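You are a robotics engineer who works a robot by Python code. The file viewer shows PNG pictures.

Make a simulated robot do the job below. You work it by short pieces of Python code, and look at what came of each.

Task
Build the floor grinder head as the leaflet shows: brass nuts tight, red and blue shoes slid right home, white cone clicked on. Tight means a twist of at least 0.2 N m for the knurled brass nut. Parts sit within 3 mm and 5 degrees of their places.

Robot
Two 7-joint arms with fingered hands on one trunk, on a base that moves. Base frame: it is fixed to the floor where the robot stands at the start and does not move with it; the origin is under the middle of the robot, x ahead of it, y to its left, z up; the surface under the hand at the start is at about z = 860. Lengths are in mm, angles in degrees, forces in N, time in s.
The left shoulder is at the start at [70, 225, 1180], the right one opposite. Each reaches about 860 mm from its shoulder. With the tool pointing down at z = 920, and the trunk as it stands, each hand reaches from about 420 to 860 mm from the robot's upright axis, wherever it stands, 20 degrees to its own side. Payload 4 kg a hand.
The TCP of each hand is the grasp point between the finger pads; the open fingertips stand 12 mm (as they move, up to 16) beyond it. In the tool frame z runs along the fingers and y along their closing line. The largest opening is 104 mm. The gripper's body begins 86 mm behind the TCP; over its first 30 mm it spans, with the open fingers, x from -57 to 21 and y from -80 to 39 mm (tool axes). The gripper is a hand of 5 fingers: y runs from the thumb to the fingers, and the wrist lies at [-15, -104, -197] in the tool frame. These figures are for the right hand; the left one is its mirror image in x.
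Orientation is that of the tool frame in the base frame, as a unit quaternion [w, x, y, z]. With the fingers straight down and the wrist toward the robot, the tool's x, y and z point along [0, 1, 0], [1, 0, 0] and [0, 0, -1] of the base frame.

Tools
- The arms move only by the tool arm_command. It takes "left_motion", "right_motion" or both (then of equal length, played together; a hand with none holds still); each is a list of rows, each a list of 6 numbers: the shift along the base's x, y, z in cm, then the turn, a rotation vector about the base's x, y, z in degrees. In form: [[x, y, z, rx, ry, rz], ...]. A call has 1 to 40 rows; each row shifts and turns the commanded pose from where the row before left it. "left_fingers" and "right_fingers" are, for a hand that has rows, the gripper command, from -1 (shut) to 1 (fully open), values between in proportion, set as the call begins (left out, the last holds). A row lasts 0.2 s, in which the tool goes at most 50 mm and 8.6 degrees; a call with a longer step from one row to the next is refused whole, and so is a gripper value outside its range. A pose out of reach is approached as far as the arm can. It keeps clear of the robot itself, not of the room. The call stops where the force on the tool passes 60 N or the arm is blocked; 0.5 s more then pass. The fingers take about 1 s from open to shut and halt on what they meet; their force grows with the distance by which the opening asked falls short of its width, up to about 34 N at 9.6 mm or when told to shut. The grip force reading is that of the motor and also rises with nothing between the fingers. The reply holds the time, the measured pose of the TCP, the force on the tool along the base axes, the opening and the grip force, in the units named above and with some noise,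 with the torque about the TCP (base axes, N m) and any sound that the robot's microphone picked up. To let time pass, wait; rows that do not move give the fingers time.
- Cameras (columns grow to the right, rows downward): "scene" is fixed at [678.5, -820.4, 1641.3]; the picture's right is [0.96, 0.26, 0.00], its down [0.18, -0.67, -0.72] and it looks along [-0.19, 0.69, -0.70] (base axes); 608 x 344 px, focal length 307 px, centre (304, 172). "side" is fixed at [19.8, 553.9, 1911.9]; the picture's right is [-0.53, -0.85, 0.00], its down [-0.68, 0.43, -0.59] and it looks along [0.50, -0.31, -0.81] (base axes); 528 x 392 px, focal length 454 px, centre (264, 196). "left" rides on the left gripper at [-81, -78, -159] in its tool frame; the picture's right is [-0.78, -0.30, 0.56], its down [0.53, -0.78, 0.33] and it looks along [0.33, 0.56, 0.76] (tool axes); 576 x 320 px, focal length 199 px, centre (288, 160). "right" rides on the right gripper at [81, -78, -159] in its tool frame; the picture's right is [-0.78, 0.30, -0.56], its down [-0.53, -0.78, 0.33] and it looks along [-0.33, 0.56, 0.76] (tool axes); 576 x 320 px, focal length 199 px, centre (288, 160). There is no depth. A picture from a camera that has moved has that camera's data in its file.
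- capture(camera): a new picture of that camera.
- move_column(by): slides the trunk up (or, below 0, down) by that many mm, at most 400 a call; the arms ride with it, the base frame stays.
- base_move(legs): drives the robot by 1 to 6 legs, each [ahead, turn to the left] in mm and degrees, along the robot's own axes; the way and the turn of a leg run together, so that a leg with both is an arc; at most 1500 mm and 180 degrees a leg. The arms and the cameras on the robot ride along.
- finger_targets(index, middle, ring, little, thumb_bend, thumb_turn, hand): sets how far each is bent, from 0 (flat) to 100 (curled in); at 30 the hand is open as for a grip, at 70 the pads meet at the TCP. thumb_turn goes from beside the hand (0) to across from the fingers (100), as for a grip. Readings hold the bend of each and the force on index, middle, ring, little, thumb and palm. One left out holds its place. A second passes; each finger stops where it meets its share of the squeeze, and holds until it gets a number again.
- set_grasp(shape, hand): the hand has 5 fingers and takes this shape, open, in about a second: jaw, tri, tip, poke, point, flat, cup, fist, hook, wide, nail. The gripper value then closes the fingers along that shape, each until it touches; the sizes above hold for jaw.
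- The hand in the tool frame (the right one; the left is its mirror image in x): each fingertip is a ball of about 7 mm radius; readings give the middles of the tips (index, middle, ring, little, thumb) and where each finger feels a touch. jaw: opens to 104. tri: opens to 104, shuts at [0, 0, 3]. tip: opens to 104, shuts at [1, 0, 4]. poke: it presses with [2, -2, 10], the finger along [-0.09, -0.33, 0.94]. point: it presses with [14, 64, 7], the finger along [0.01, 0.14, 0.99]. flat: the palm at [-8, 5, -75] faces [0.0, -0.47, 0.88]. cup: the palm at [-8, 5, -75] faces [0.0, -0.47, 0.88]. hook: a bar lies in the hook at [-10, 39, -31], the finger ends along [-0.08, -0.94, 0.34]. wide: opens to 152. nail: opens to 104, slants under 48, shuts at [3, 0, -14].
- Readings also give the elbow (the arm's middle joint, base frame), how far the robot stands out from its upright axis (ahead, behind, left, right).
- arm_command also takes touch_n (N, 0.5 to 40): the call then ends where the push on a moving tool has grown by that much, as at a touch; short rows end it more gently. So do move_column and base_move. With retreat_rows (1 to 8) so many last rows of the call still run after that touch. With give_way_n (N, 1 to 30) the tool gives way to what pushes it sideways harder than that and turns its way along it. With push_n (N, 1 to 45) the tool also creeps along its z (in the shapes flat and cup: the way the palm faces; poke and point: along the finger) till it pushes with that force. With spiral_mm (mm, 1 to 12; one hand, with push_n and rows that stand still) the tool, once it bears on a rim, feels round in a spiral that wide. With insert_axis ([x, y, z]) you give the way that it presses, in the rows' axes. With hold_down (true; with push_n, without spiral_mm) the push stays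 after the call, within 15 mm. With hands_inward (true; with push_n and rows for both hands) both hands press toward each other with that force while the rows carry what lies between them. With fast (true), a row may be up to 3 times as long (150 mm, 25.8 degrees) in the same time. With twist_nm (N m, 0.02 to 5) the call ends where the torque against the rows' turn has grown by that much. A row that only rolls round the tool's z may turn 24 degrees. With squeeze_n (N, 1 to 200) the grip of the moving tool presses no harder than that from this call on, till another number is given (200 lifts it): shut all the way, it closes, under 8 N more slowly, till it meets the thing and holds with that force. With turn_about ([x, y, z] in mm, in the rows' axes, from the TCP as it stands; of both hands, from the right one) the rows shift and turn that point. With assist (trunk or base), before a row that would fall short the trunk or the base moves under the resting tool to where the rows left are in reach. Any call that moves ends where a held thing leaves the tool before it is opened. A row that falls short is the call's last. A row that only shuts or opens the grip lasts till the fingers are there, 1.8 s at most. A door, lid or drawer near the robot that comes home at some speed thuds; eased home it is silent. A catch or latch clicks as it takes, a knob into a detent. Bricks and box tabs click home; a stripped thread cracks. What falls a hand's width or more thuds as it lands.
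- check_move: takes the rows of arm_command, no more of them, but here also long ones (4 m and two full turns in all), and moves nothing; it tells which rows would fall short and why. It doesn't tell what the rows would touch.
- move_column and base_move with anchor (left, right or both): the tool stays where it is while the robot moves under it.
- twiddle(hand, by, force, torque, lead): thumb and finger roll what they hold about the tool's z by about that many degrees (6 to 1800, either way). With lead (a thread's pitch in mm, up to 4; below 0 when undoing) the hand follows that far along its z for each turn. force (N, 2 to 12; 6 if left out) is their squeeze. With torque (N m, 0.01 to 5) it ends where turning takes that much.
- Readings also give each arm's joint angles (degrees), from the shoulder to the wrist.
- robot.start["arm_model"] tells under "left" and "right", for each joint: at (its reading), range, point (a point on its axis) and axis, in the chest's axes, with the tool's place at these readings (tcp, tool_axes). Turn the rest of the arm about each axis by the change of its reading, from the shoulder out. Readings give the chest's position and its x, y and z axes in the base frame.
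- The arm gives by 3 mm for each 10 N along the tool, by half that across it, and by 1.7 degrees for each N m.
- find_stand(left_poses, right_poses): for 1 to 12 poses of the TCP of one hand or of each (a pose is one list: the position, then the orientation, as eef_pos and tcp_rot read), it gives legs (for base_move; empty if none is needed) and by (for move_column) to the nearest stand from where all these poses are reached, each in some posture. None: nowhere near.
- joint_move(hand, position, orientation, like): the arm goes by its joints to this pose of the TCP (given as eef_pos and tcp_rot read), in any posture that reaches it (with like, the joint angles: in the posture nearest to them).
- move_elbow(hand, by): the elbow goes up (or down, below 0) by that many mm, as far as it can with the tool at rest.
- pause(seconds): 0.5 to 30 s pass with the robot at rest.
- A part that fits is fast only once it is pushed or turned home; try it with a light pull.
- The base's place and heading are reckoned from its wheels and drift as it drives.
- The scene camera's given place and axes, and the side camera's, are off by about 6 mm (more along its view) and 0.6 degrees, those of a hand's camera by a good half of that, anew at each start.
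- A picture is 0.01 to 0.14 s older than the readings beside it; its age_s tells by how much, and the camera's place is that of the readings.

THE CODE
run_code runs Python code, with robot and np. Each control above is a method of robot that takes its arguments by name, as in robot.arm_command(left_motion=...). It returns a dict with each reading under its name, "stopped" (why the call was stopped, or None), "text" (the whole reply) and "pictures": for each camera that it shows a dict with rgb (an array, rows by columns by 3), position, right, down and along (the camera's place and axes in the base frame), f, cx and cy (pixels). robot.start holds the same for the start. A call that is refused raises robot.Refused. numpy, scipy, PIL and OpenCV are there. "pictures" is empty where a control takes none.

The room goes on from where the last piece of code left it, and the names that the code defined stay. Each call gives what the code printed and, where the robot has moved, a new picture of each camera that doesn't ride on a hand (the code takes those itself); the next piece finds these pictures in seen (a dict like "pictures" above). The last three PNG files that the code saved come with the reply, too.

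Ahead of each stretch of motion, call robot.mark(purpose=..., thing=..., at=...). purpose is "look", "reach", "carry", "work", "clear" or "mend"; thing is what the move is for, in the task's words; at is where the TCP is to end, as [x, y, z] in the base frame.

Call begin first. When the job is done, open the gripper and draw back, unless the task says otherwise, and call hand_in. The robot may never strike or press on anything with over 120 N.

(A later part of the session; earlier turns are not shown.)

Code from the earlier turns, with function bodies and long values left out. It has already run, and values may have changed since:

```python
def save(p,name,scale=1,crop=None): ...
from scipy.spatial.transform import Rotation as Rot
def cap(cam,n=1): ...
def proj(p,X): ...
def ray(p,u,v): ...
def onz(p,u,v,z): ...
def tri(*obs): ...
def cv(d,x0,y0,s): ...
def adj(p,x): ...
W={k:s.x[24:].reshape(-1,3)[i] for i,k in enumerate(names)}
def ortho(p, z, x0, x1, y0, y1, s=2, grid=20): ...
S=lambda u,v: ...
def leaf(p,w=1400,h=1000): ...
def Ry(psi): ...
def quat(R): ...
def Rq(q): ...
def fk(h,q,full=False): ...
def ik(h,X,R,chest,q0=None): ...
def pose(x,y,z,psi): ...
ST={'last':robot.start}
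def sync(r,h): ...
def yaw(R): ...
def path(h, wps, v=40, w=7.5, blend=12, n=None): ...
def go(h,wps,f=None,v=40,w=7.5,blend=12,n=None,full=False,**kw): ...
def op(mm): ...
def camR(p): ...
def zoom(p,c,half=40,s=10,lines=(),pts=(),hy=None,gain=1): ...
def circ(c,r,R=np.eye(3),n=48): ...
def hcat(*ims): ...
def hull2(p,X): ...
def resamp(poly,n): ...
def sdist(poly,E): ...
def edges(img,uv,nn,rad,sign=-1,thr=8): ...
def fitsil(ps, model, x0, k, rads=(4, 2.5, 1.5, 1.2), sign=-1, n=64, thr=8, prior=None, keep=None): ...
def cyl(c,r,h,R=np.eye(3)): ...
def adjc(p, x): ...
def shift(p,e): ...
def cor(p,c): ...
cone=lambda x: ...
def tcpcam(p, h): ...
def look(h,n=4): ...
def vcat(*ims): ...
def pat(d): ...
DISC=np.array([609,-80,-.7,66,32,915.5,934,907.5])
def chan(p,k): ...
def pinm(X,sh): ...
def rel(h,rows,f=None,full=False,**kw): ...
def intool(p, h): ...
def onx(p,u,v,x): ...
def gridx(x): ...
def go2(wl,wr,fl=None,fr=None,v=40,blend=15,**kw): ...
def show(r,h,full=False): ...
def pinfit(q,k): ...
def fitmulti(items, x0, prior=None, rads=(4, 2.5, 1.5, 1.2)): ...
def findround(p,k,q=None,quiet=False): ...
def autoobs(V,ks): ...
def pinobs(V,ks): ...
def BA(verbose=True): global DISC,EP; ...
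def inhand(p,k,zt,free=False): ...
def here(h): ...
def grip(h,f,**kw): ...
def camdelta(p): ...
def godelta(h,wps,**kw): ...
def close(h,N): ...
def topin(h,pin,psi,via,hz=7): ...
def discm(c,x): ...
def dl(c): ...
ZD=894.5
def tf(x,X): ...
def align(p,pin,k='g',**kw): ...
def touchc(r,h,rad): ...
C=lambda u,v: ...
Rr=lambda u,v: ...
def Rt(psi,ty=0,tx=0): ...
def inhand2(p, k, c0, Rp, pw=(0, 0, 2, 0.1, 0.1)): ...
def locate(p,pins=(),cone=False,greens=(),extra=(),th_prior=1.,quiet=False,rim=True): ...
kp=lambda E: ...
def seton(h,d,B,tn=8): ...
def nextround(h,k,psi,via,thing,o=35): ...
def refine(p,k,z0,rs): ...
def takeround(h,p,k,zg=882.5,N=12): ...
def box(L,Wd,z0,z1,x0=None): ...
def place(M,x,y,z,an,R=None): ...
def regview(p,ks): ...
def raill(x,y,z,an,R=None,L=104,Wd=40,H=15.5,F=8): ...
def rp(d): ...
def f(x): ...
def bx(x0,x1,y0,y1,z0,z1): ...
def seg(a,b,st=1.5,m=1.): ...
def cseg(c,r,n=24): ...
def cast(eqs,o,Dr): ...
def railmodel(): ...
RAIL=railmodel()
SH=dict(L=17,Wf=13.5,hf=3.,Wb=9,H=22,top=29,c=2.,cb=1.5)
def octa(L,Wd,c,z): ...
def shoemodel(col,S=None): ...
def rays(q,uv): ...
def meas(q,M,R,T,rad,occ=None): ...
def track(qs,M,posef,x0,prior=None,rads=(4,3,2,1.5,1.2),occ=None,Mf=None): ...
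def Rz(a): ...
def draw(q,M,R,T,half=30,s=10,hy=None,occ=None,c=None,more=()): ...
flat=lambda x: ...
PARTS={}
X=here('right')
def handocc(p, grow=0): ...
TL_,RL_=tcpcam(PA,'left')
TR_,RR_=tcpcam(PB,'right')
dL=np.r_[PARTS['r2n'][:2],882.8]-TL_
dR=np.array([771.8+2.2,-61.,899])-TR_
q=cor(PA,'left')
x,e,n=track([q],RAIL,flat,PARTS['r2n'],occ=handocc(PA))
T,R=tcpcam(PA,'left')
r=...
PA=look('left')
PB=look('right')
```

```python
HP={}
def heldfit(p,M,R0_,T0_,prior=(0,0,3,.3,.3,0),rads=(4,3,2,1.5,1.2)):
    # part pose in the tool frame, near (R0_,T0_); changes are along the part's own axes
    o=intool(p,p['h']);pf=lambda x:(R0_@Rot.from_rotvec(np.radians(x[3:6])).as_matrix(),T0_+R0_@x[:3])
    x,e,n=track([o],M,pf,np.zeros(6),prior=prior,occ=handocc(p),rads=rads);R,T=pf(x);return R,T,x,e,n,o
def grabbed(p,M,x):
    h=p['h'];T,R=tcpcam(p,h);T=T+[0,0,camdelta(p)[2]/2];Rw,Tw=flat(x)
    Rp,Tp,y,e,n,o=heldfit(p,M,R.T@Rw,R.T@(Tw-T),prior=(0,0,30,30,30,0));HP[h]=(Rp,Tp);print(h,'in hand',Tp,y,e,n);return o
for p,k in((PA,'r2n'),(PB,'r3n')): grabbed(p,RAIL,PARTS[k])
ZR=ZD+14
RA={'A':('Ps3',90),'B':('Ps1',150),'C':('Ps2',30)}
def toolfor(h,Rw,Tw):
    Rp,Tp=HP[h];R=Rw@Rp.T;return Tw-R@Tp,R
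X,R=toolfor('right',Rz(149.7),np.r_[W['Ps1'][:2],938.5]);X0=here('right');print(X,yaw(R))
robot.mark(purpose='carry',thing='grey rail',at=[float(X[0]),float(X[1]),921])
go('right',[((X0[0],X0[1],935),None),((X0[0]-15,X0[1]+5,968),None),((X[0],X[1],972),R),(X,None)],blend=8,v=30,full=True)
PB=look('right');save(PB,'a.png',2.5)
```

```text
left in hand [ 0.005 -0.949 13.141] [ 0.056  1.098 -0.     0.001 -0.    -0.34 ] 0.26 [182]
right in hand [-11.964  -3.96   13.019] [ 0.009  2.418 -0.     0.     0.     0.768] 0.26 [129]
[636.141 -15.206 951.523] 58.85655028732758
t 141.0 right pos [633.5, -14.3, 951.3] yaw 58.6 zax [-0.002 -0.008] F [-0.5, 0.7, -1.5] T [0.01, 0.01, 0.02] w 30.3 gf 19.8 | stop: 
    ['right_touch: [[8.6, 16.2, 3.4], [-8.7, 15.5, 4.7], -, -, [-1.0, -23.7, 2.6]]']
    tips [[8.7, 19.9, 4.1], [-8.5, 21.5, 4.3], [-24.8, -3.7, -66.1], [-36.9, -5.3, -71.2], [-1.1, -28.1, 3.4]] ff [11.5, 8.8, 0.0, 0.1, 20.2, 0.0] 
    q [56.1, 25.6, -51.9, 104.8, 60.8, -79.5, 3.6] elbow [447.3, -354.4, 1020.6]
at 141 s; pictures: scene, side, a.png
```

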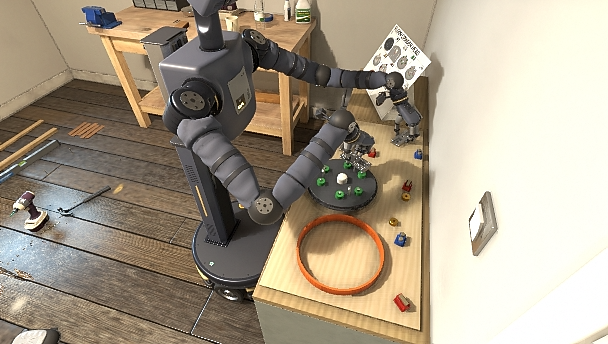

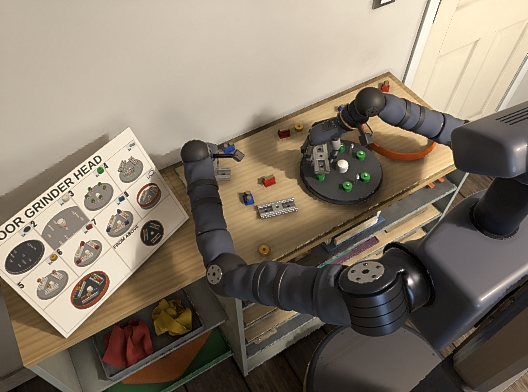

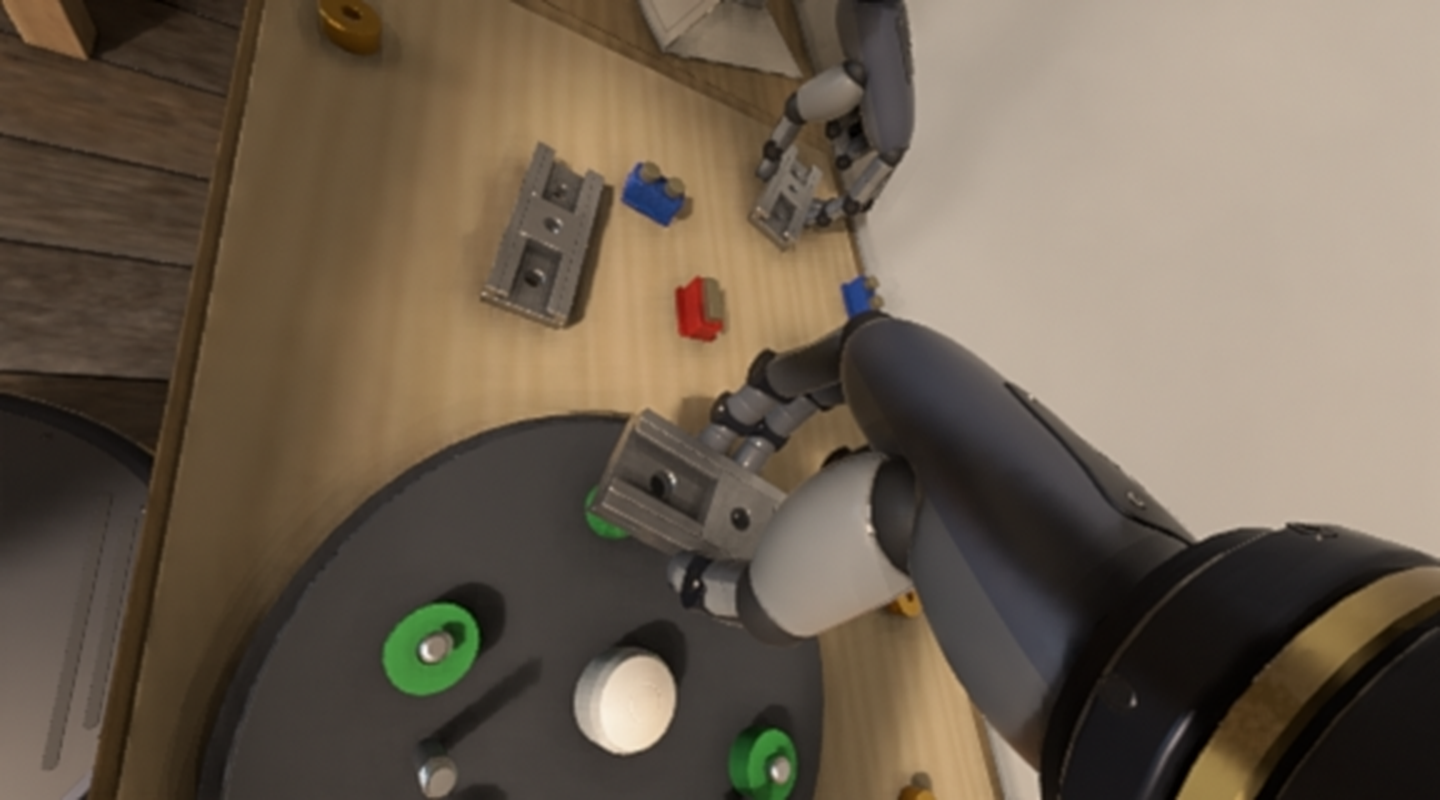

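```python
def alignrail(p,name,prior=(0,0,3,1,1,0),**kw):
    h=p['h'];Rp,Tp,x,e,n,o=heldfit(p,RAIL,*HP[h],prior=prior);print('held change',x,e,n,'tool',Tp)
    tc=touchc(p['r'],h,20)
    if tc: print('touch mid y',(tc[1][:-1,1].mean()+tc[1][-1,1])/2)
    T,R=tcpcam(p,h);y,q=locate(p,**kw);st,an=RA[name]
    Rw=R@Rp;Tw=T+R@Tp;Rg=Rot.from_rotvec(np.radians(y[3:6])).as_matrix()@Rz(an+DISC[2])
    if Rg[:,0]@Rw[:,0]<0: Rg=Rg@Rz(180)
    rv=np.degrees(Rot.from_matrix(Rg@Rw.T).as_rotvec());d=tf(y,W[st])-Tw;print('rail bottom',Tw,'to stud top',d,'turn',rv)
    save(draw(q,RAIL,Rw,Tw,110,6,100,occ=handocc(p),c=(288+(45 if h=='left' else -45),220),more=[tf(y,circ(W[kk],3)) for kk in W if kk[:2] in('Pp','Ps')]+[tf(y,circ([*DISC[:2],ZD],17)),tf(y,dl(DISC)[1])]),'a.png')
    return d,rv,Tw,Tw-T
d,rv,Tw,arm=alignrail(PB,'B',greens=['Pp6','Pp3'],cone=True,th_prior=.5)
```

```text
held change [ 0.405  0.525 -0.005  1.699  0.009 -0.056] 0.24 [132] tool [-11.566  -4.491  13.024]
touch mid y -3.925
locate [ 1.231  1.377 -0.414 -0.029 -0.014  0.284] 0.23 [33, 32, 23, 30]
rail bottom [642.831 -22.3   938.17 ] to stud top [ 2.448 -0.92  -6.319] turn [ 1.878 -1.032  0.422]
at 141 s; pictures: a.png
```

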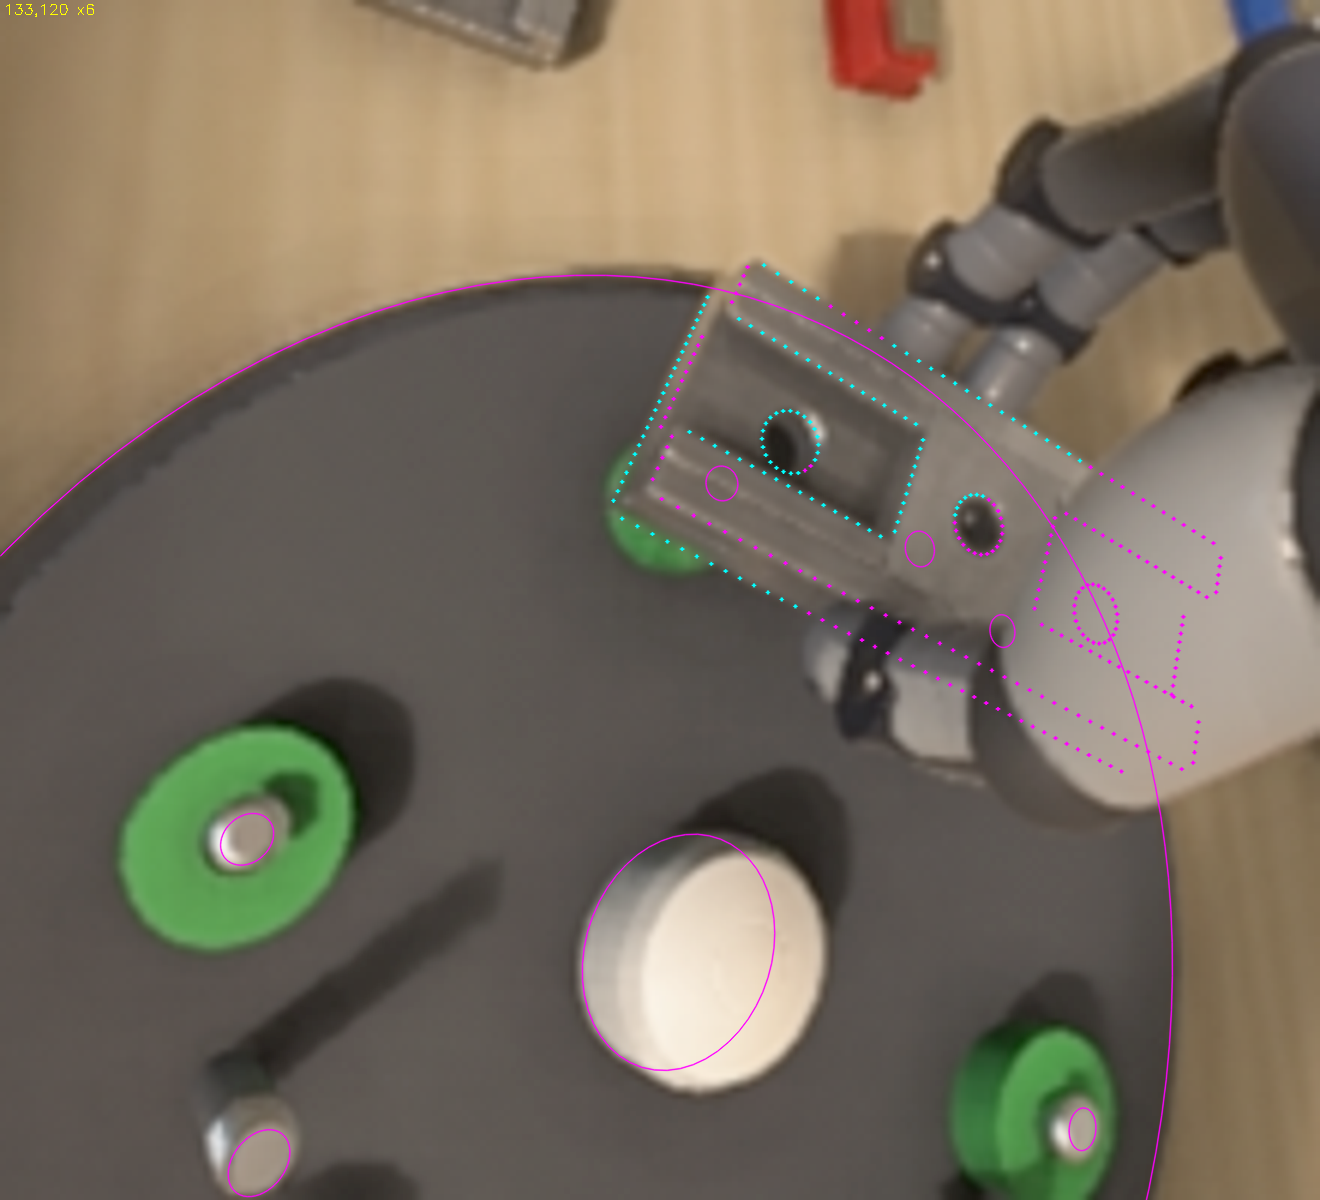

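```python
d,rv,Tw,arm=alignrail(PB,'B',prior=(0,0,3,6,1,0),greens=['Pp6','Pp3'],cone=True,th_prior=.5)
r=rel('right',[[d[0],d[1],-1,0,0,rv[2]],[0,0,-2.5]])
PB=look('right');d,rv,Tw,arm=alignrail(PB,'B',prior=(0,0,3,6,1,0),greens=['Pp6','Pp3'],cone=True,th_prior=.5)
def setrail(h,d,Tw,dz=0):
    n=int((Tw[2]-ZR+4.5-1.5)/3+.5)
    r=rel(h,[[d[0],d[1],-1.5,0,0,dz]]+[[0,0,-3]]*n,touch_n=8);p=look(h);T,R=tcpcam(p,h)
    zb=(T[2]+r[h+'_eef_pos'][2])/2+(R@HP[h][1])[2];print('bottom z',zb);save(zoom(p,(288+(25 if h=='left' else -25),195),70,6),'b.png');return zb
if np.linalg.norm(d[:2])<2: zb=setrail('right',d*.7,Tw)
```

```text
held change [ 0.428  0.325 -0.028  0.022 -0.012 -0.188] 0.3 [132] tool [-11.54   -4.292  13.047]
touch mid y -3.925
locate [ 1.231  1.377 -0.414 -0.029 -0.014  0.284] 0.23 [33, 32, 23, 30]
rail bottom [642.913 -22.116 938.145] to stud top [ 2.366 -1.103 -6.294] turn [ 0.422 -0.201  0.552]
t 141.7 right pos [638.7, -14.3, 947.2] yaw 59.0 zax [ 0.005 -0.004] F [0.4, -0.1, -0.6] T [0.03, 0.01, 0.0] w 30.2 gf 20.1 | stop: 
held change [ 0.426  0.3   -0.027  0.022 -0.014 -0.187] 0.29 [134] tool [-11.542  -4.266  13.046]
touch mid y -3.8000000000000007
locate [ 0.082  1.484 -0.277 -0.026 -0.015  0.263] 0.21 [34, 32, 21, 29]
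rail bottom [645.943 -22.439 935.6  ] to stud top [-1.794 -0.687 -3.608] turn [0.171 0.28  0.044]
t 143.1 right pos [637.2, -14.5, 946.0] yaw 59.1 zax [ 0.008 -0.002] F [-0.9, -0.3, -1.6] T [0.04, 0.03, 0.0] w 29.5 gf 20.5 | stop: stopped in row 4 (right hand): the force on the tool changed by as much as was asked; the commanded pose now l
bottom z 933.3385661230022
at 143 s; pictures: scene, side, a.png, b.png
```

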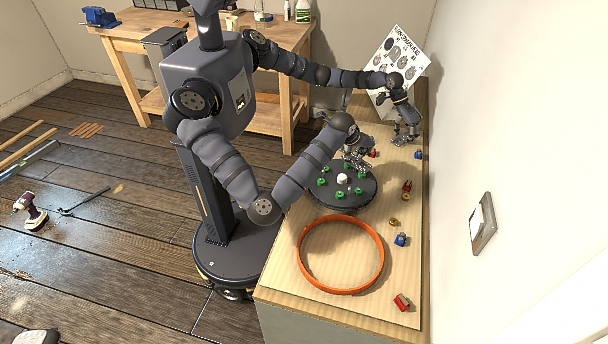

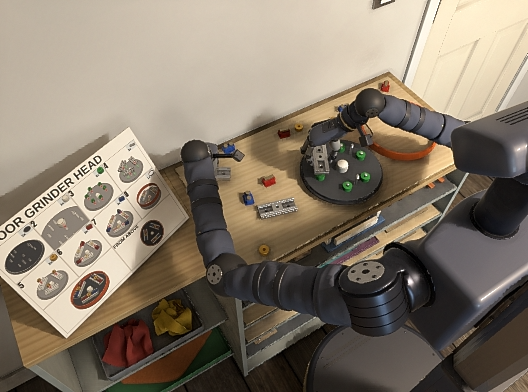

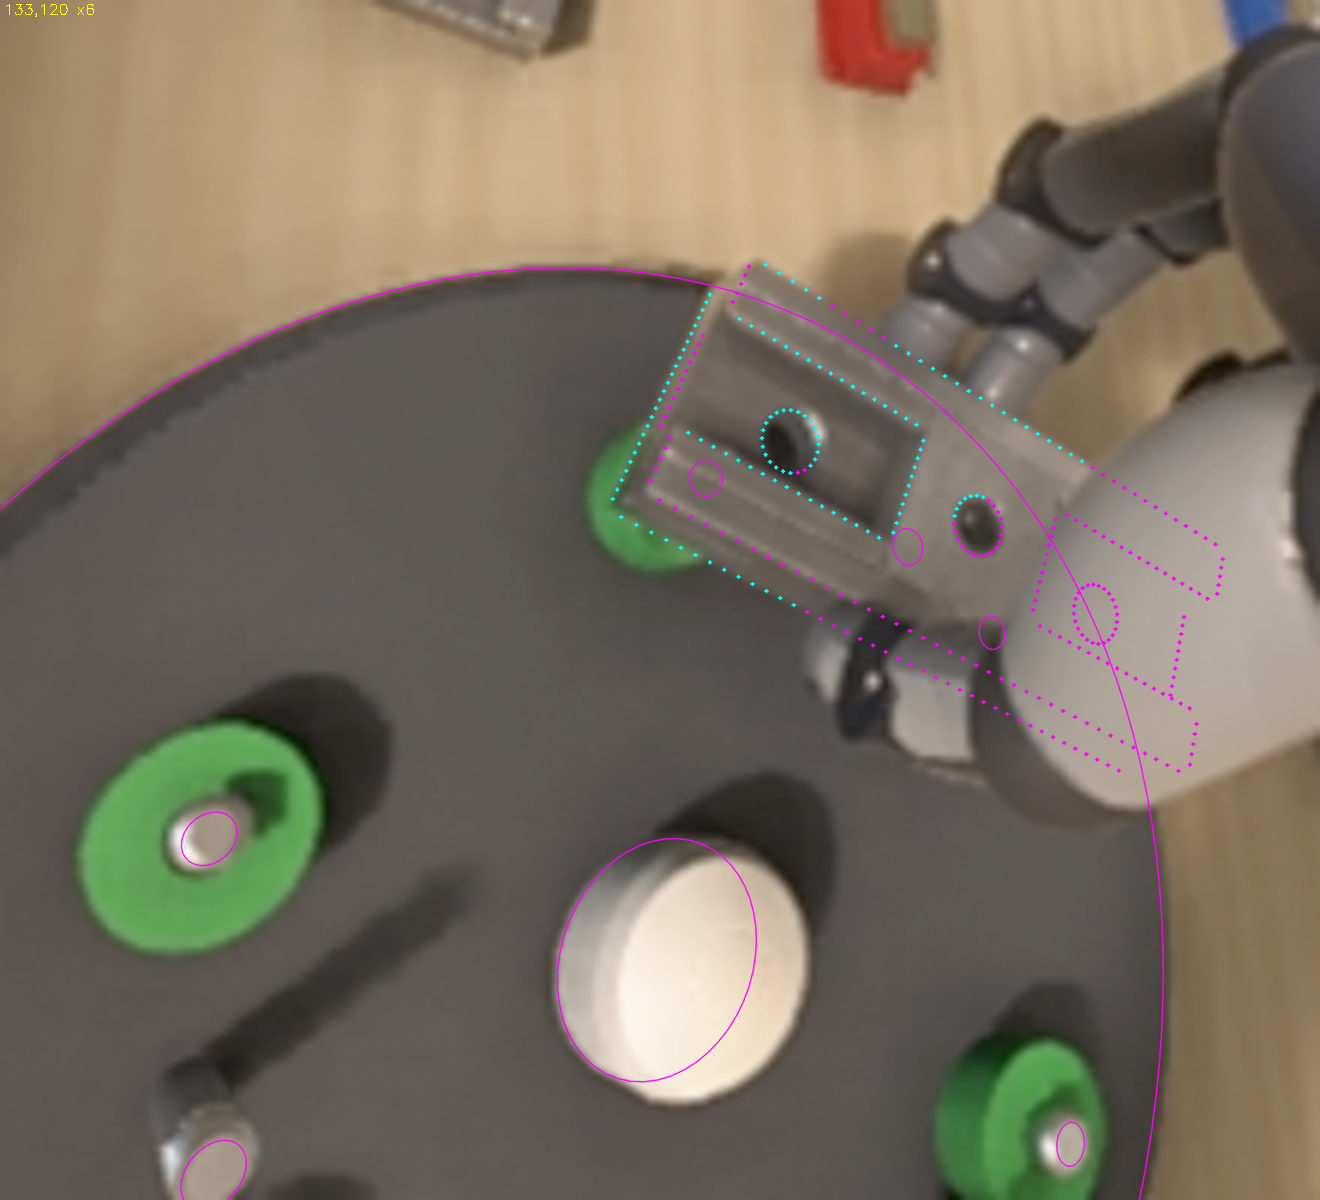

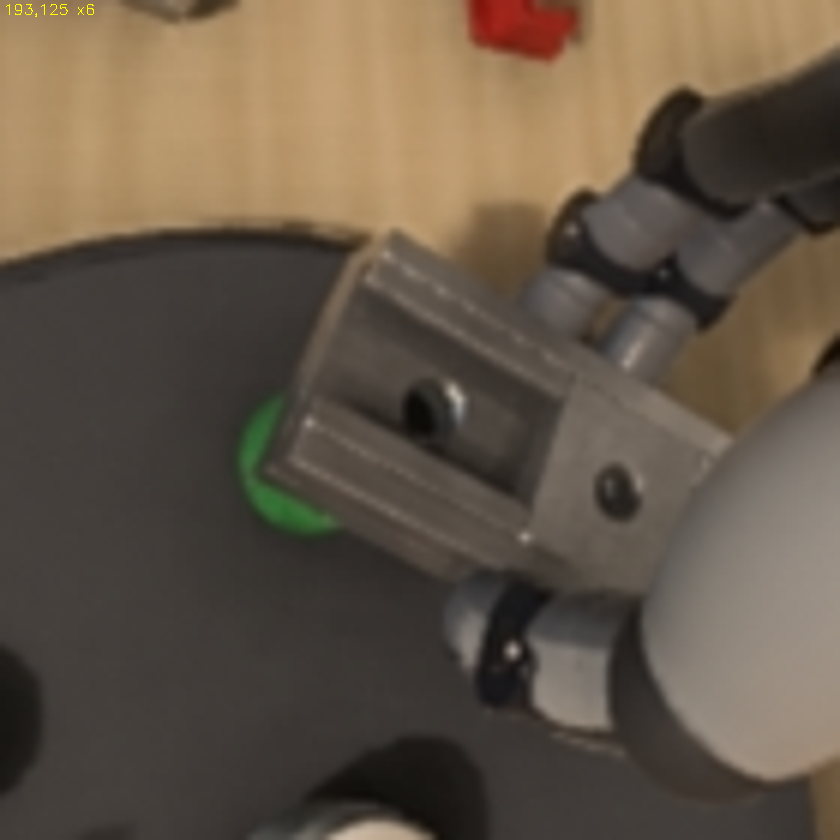

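```python
PB=look('right');d,rv,Tw,arm=alignrail(PB,'B',prior=(0,0,1,4,.05,0),greens=['Pp6','Pp3'],cone=True,th_prior=.5)
print(PB['r']['right_fingertips'],touchc(PB['r'],'right',20)[1])
```

```text
held change [ 0.631 -0.236 -0.874  0.073 -1.176  0.395] 0.28 [130] tool [-11.33   -3.734  13.893]
touch mid y -3.25
locate [ 0.131  0.228  0.688 -0.004  0.031  0.315] 0.24 [34, 32, 23, 30]
rail bottom [644.833 -23.867 932.73 ] to stud top [-0.664 -0.495  0.223] turn [-0.297 -0.664 -0.56 ]
[[9.9, 21.1, 3.8], [-8.5, 21.5, 4.3], [-24.8, -3.7, -66.1], [-36.9, -5.3, -71.2], [-0.1, -27.9, 2.9]] [[  8.8  16.1   3. ]
 [ -8.4  16.9   4.3]
 [ -0.2 -23.    2.7]]
at 143 s; pictures: a.png
```

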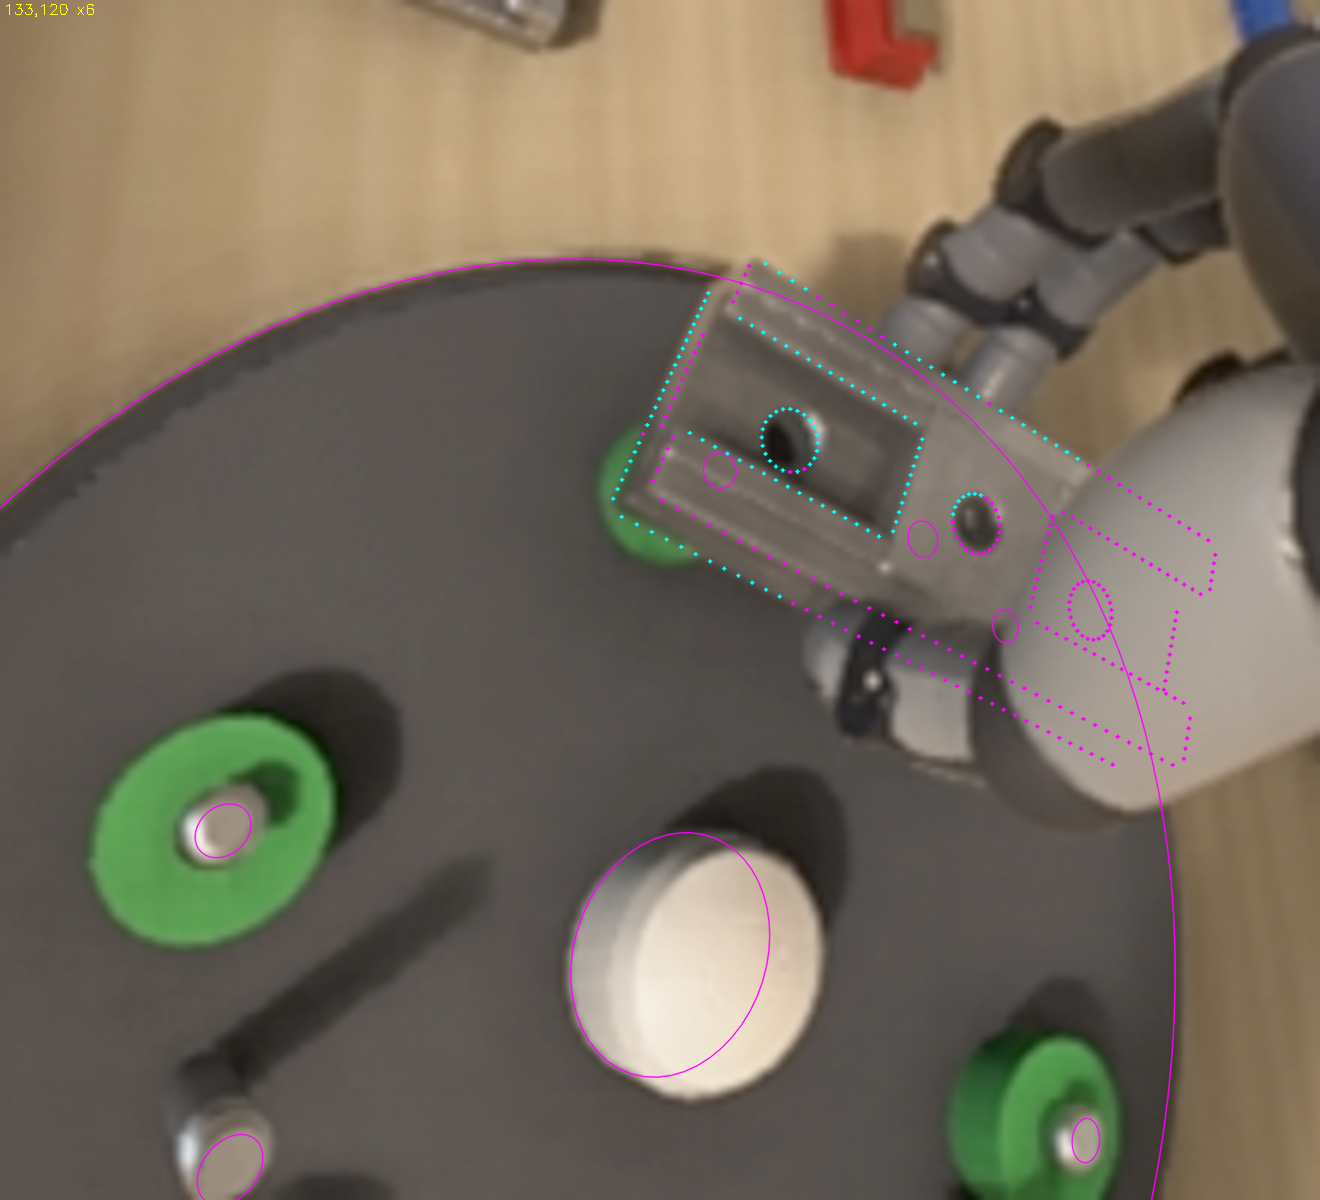

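```python
r=rel('right',[[0,0,0]]*2,push_n=7,spiral_mm=2.5,insert_axis=[0,0,-1],full=True)
p=look('right');T,R=tcpcam(p,'right');print((T[2]+r['right_eef_pos'][2])/2-13.3);save(zoom(p,(263,195),70,6),'b.png')
```

```text
t 147.8 right pos [636.4, -15.6, 922.8] yaw 58.9 zax [ 0.008 -0.   ] F [0.1, -0.1, 1.2] T [0.03, 0.03, -0.02] w 29.6 gf 20.1 | stop: stopped in row 2 (right hand): it sank and bears again, or is held from two sides; the commanded pose is now t
    ['right_mean force: [-0.37, -0.55, 1.53]', 'right_touch: [[9.0, 16.2, 4.5], [-10.2, 16.5, 3.5], -, -, [-0.2, -24.4, 2.0]]', 'the right tool went since the first touch: [-0.8, 0.2, -13.6]']
    tips [[9.2, 19.9, 4.2], [-8.5, 21.5, 4.3], [-24.8, -3.7, -66.1], [-36.9, -5.3, -71.2], [-0.1, -27.9, 2.9]] ff [11.7, 8.4, 0.0, 0.0, 20.4, 0.0] 
    q [53.0, 26.2, -52.9, 104.1, 58.6, -76.1, 1.7] elbow [433.4, -354.7, 1009.2]
909.488603187059
at 148 s; pictures: scene, side, b.png
```

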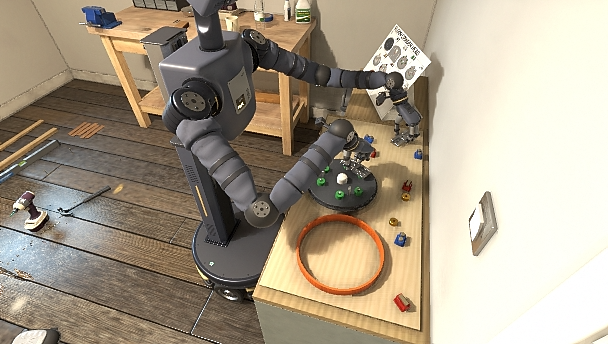

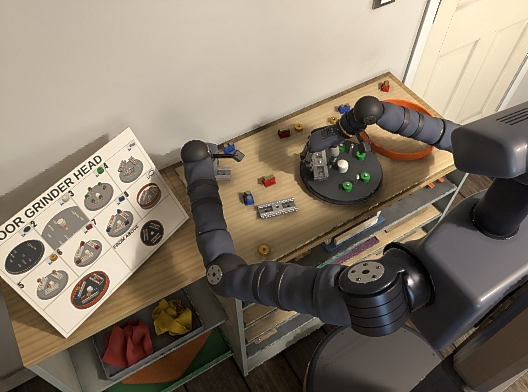

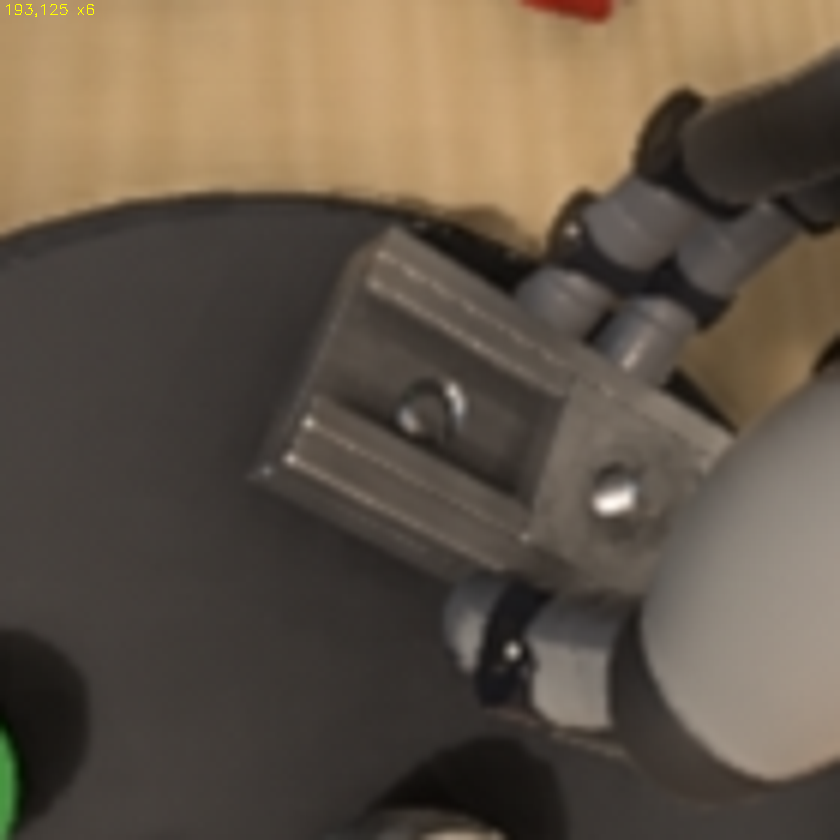

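```python
robot.mark(purpose='clear',thing='grey rail',at=[775,-310,985])
grip('right',op(50));X0=here('right')
go('right',[((X0[0],X0[1],975),None),((775,-310,985),10)],blend=10)
sync(ST['last'],'left')
X,R=toolfor('left',Rz(29.7),np.r_[W['Ps2'][:2],936.5]);X0=here('left');print(X,yaw(R))
robot.mark(purpose='carry',thing='grey rail',at=[float(X[0]),float(X[1]),922])
go('left',[((X0[0],X0[1],935),None),((X0[0]-20,X0[1]-30,975),None),((X[0],X[1],975),R),(X,None)],blend=8,v=35,full=True)
PA=look('left');save(PA,'c.png',2.5)
d,rv,Tw,arm=alignrail(PA,'C',prior=(0,0,3,6,1,0),greens=['Pp5'],cone=True,th_prior=1)
```

```text
t 149.3 right pos [636.1, -15.0, 922.3] yaw 58.9 zax [ 0.006 -0.002] F [0.5, 0.2, -0.3] T [-0.02, 0.01, 0.0] w 49.9 gf 0.1 | stop: 
    ['right_mean force: [0.03, 0.18, 0.75]']
t 151.9 right pos [775.1, -310.0, 984.8] yaw 10.0 zax [-0.001 -0.004] F [0.4, 0.1, -0.3] T [0.01, -0.03, 0.03] w 49.9 gf 0.0 | stop: 
[ 643.831 -139.998  949.639] -59.809523201884325
t 156.2 left pos [643.8, -141.1, 948.6] yaw -59.9 zax [-0.009 -0.006] F [0.0, 0.8, -0.9] T [0.03, -0.01, -0.02] w 31.5 gf 19.6 | stop: 
    ['left_touch: [[-9.2, 18.9, 3.8], [8.8, 19.3, 3.8], -, -, [-0.4, -21.0, 1.8]]']
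    tips [[-9.4, 23.5, 5.2], [8.6, 22.7, 4.3], [25.2, -5.5, -65.3], [36.6, -4.8, -71.1], [-1.3, -26.0, 3.3]] ff [10.7, 8.5, 0.1, 0.0, 19.2, 0.0] 
    q [59.3, 0.5, -56.1, 85.3, 49.0, -78.7, 6.2] elbow [474.0, 211.5, 1021.9]
held change [-0.465  0.01   0.023  0.017 -0.197  0.83 ] 0.18 [186] tool [-0.46  -0.963 13.12 ]
touch mid y -0.9499999999999993
locate [-0.199 -0.914  0.045 -0.04   0.34   0.129] 0.21 [41, 32, 31]
rail bottom [ 641.827 -141.204  935.421] to stud top [ 1.563  1.193 -3.243] turn [ 0.101  0.256 -0.869]
at 156 s; pictures: scene, side, c.png, a.png
```

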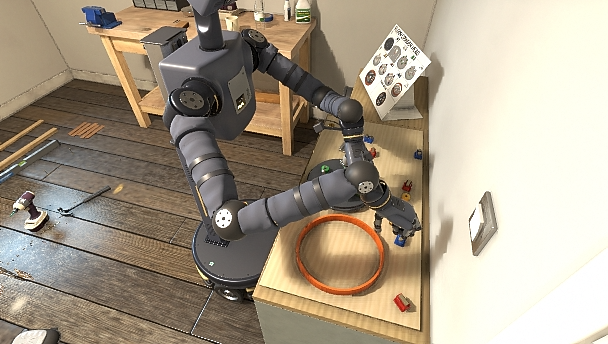

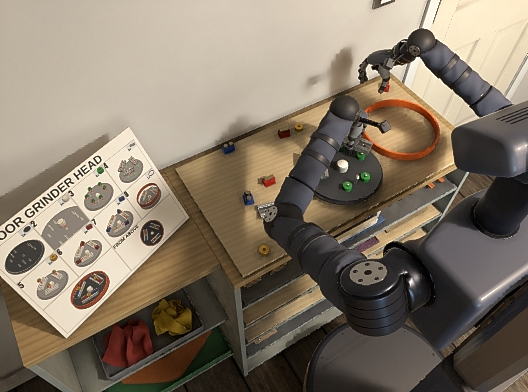

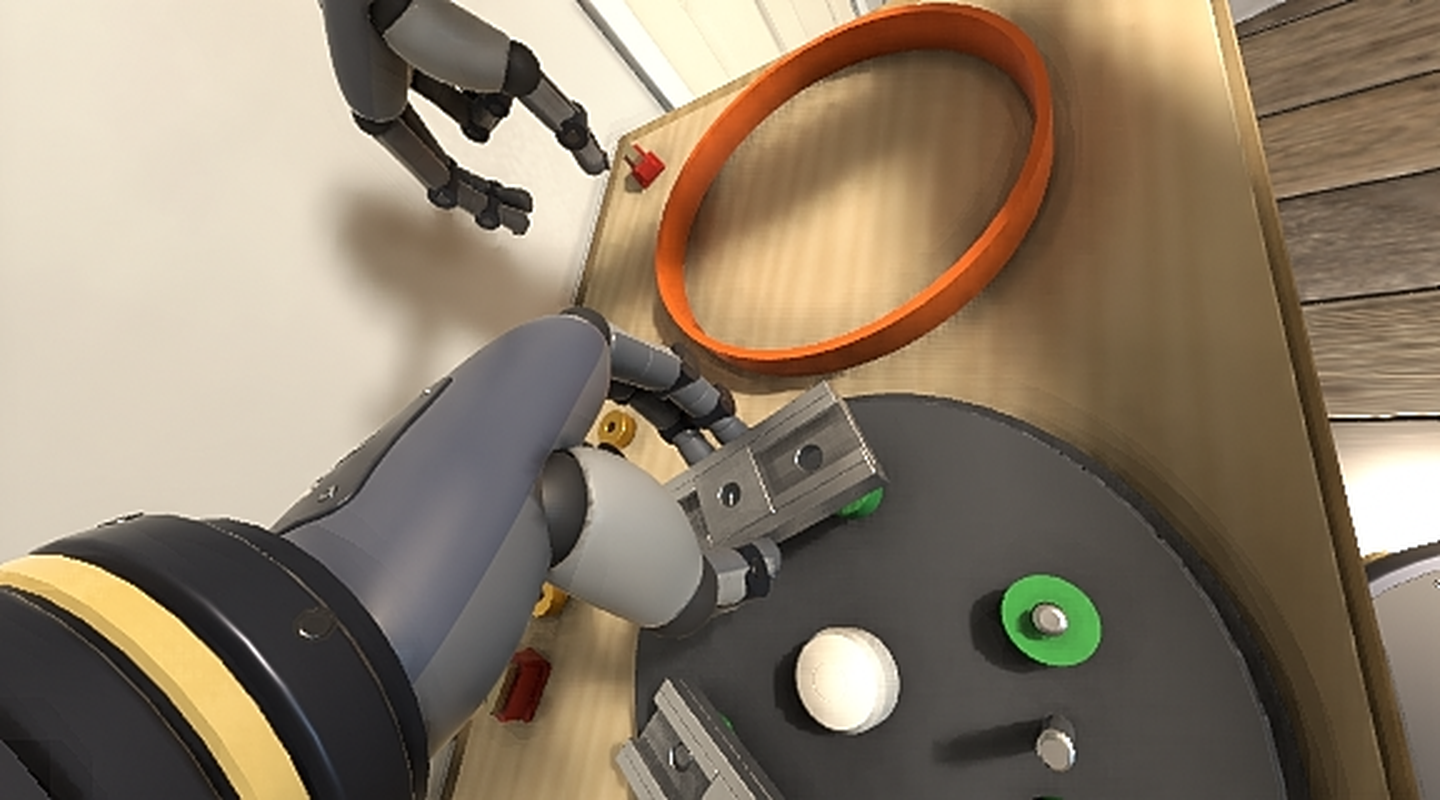

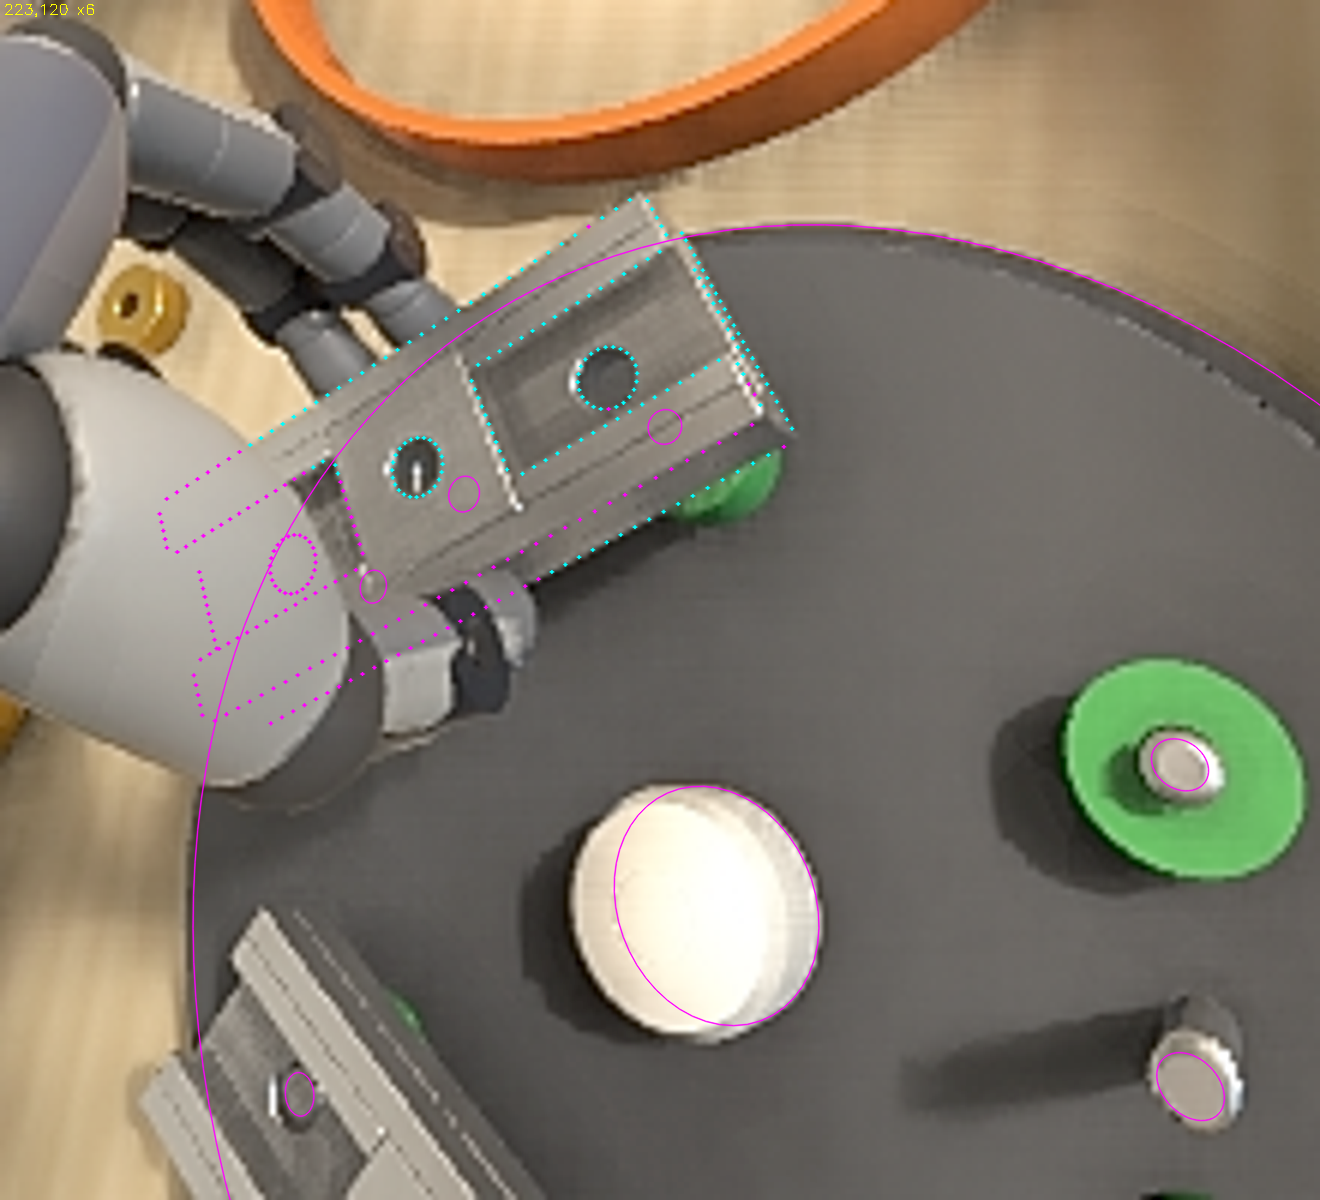

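```python
zb=setrail('left',d*.9,Tw,rv[2]*.8)
```

```text
t 158.7 left pos [643.9, -139.1, 923.5] yaw -60.3 zax [-0.004 -0.007] F [-0.5, -0.7, 6.0] T [0.0, 0.01, 0.0] w 31.5 gf 20.2 | stop: 
bottom z 909.555419170943
at 159 s; pictures: scene, side, b.png
```

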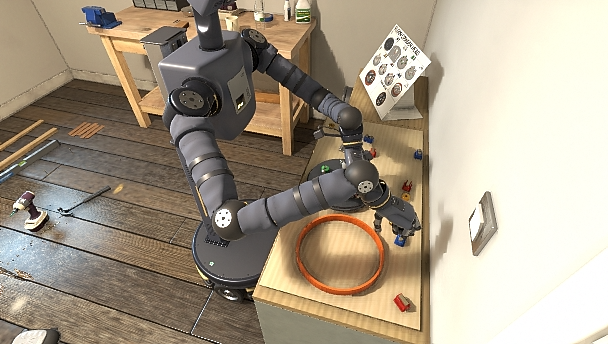

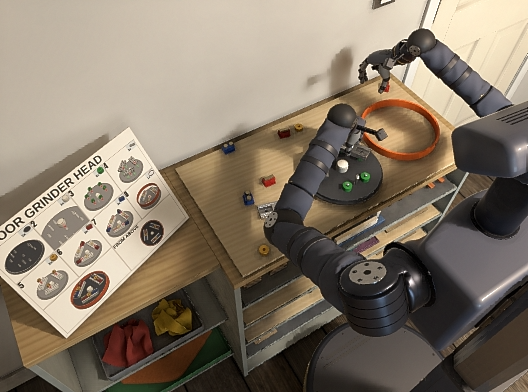

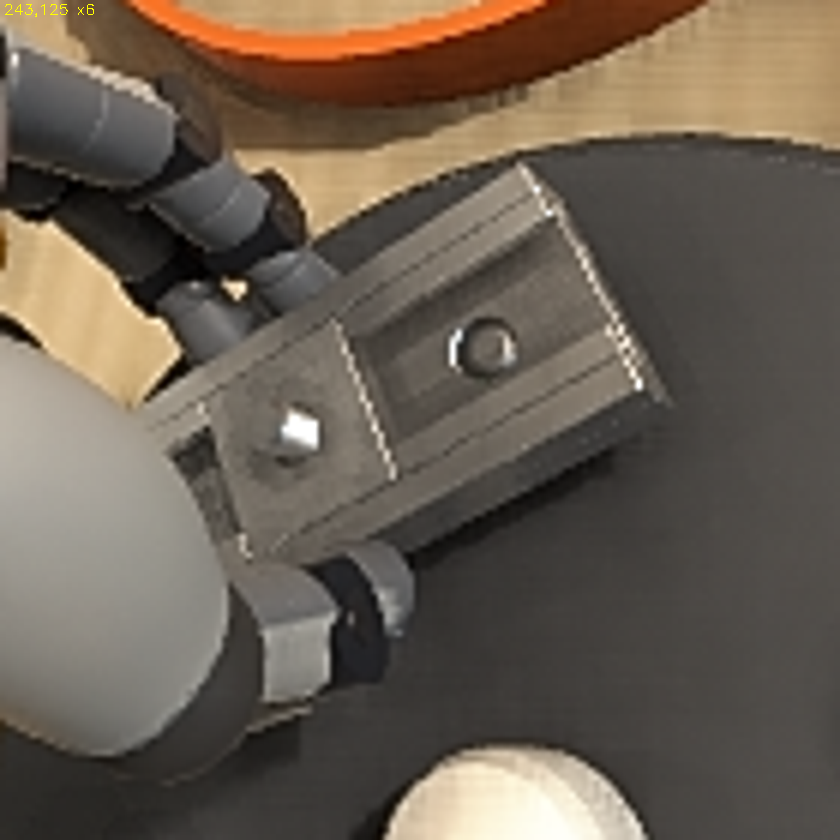

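```python
robot.mark(purpose='clear',thing='grey rail',at=[644,-139,965])
grip('left',op(52));X0=here('left')
robot.mark(purpose='reach',thing='grey rail',at=[600,146,883])
go('left',[((X0[0],X0[1],968),None),((603,110,966),-15.9),((600.1,146.4,945),None),((600.1,146.4,914),None)],blend=8)
PA=look('left');q=cor(PA,'left');x,e,n=track([q],RAIL,flat,PARTS['r1'],occ=handocc(PA));T,R=tcpcam(PA,'left');print(x,e,n,T);PARTS['r1n']=x
save(draw(q,RAIL,*flat(x),62,7,52,occ=handocc(PA)),'a.png')
rows,_=path('left',[((600,146,975),None),((545,-81,975),-.3),((545,-81,922),None)]);print(robot.check_move(left_motion=rows)['text'])
```

```text
t 161.8 left pos [644.3, -139.7, 922.2] yaw -60.3 zax [-0.006 -0.002] F [0.6, -0.3, -0.1] T [0.01, 0.01, 0.01] w 51.7 gf 0.1 | stop: 
    ['left_mean force: [-0.03, -0.2, 0.38]']
t 164.3 left pos [602.1, 148.2, 910.2] yaw -16.3 zax [0.002 0.004] F [-0.4, 0.1, -0.2] T [-0.01, 0.03, 0.01] w 51.7 gf 0.1 | stop: 
[600.229 145.612  74.049] 0.2 [192] [602.103 146.718 909.574]
every row is in reach
left fingertips at the last pose, as now bent (base frame): [[578.0, -90.0, 914.0], [578.0, -72.0, 914.0], [538.0, -55.0, 974.0], [537.0, -44.0, 980.0], [511.0, -80.0, 915.0]]
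at 164 s; pictures: scene, side, a.png
```

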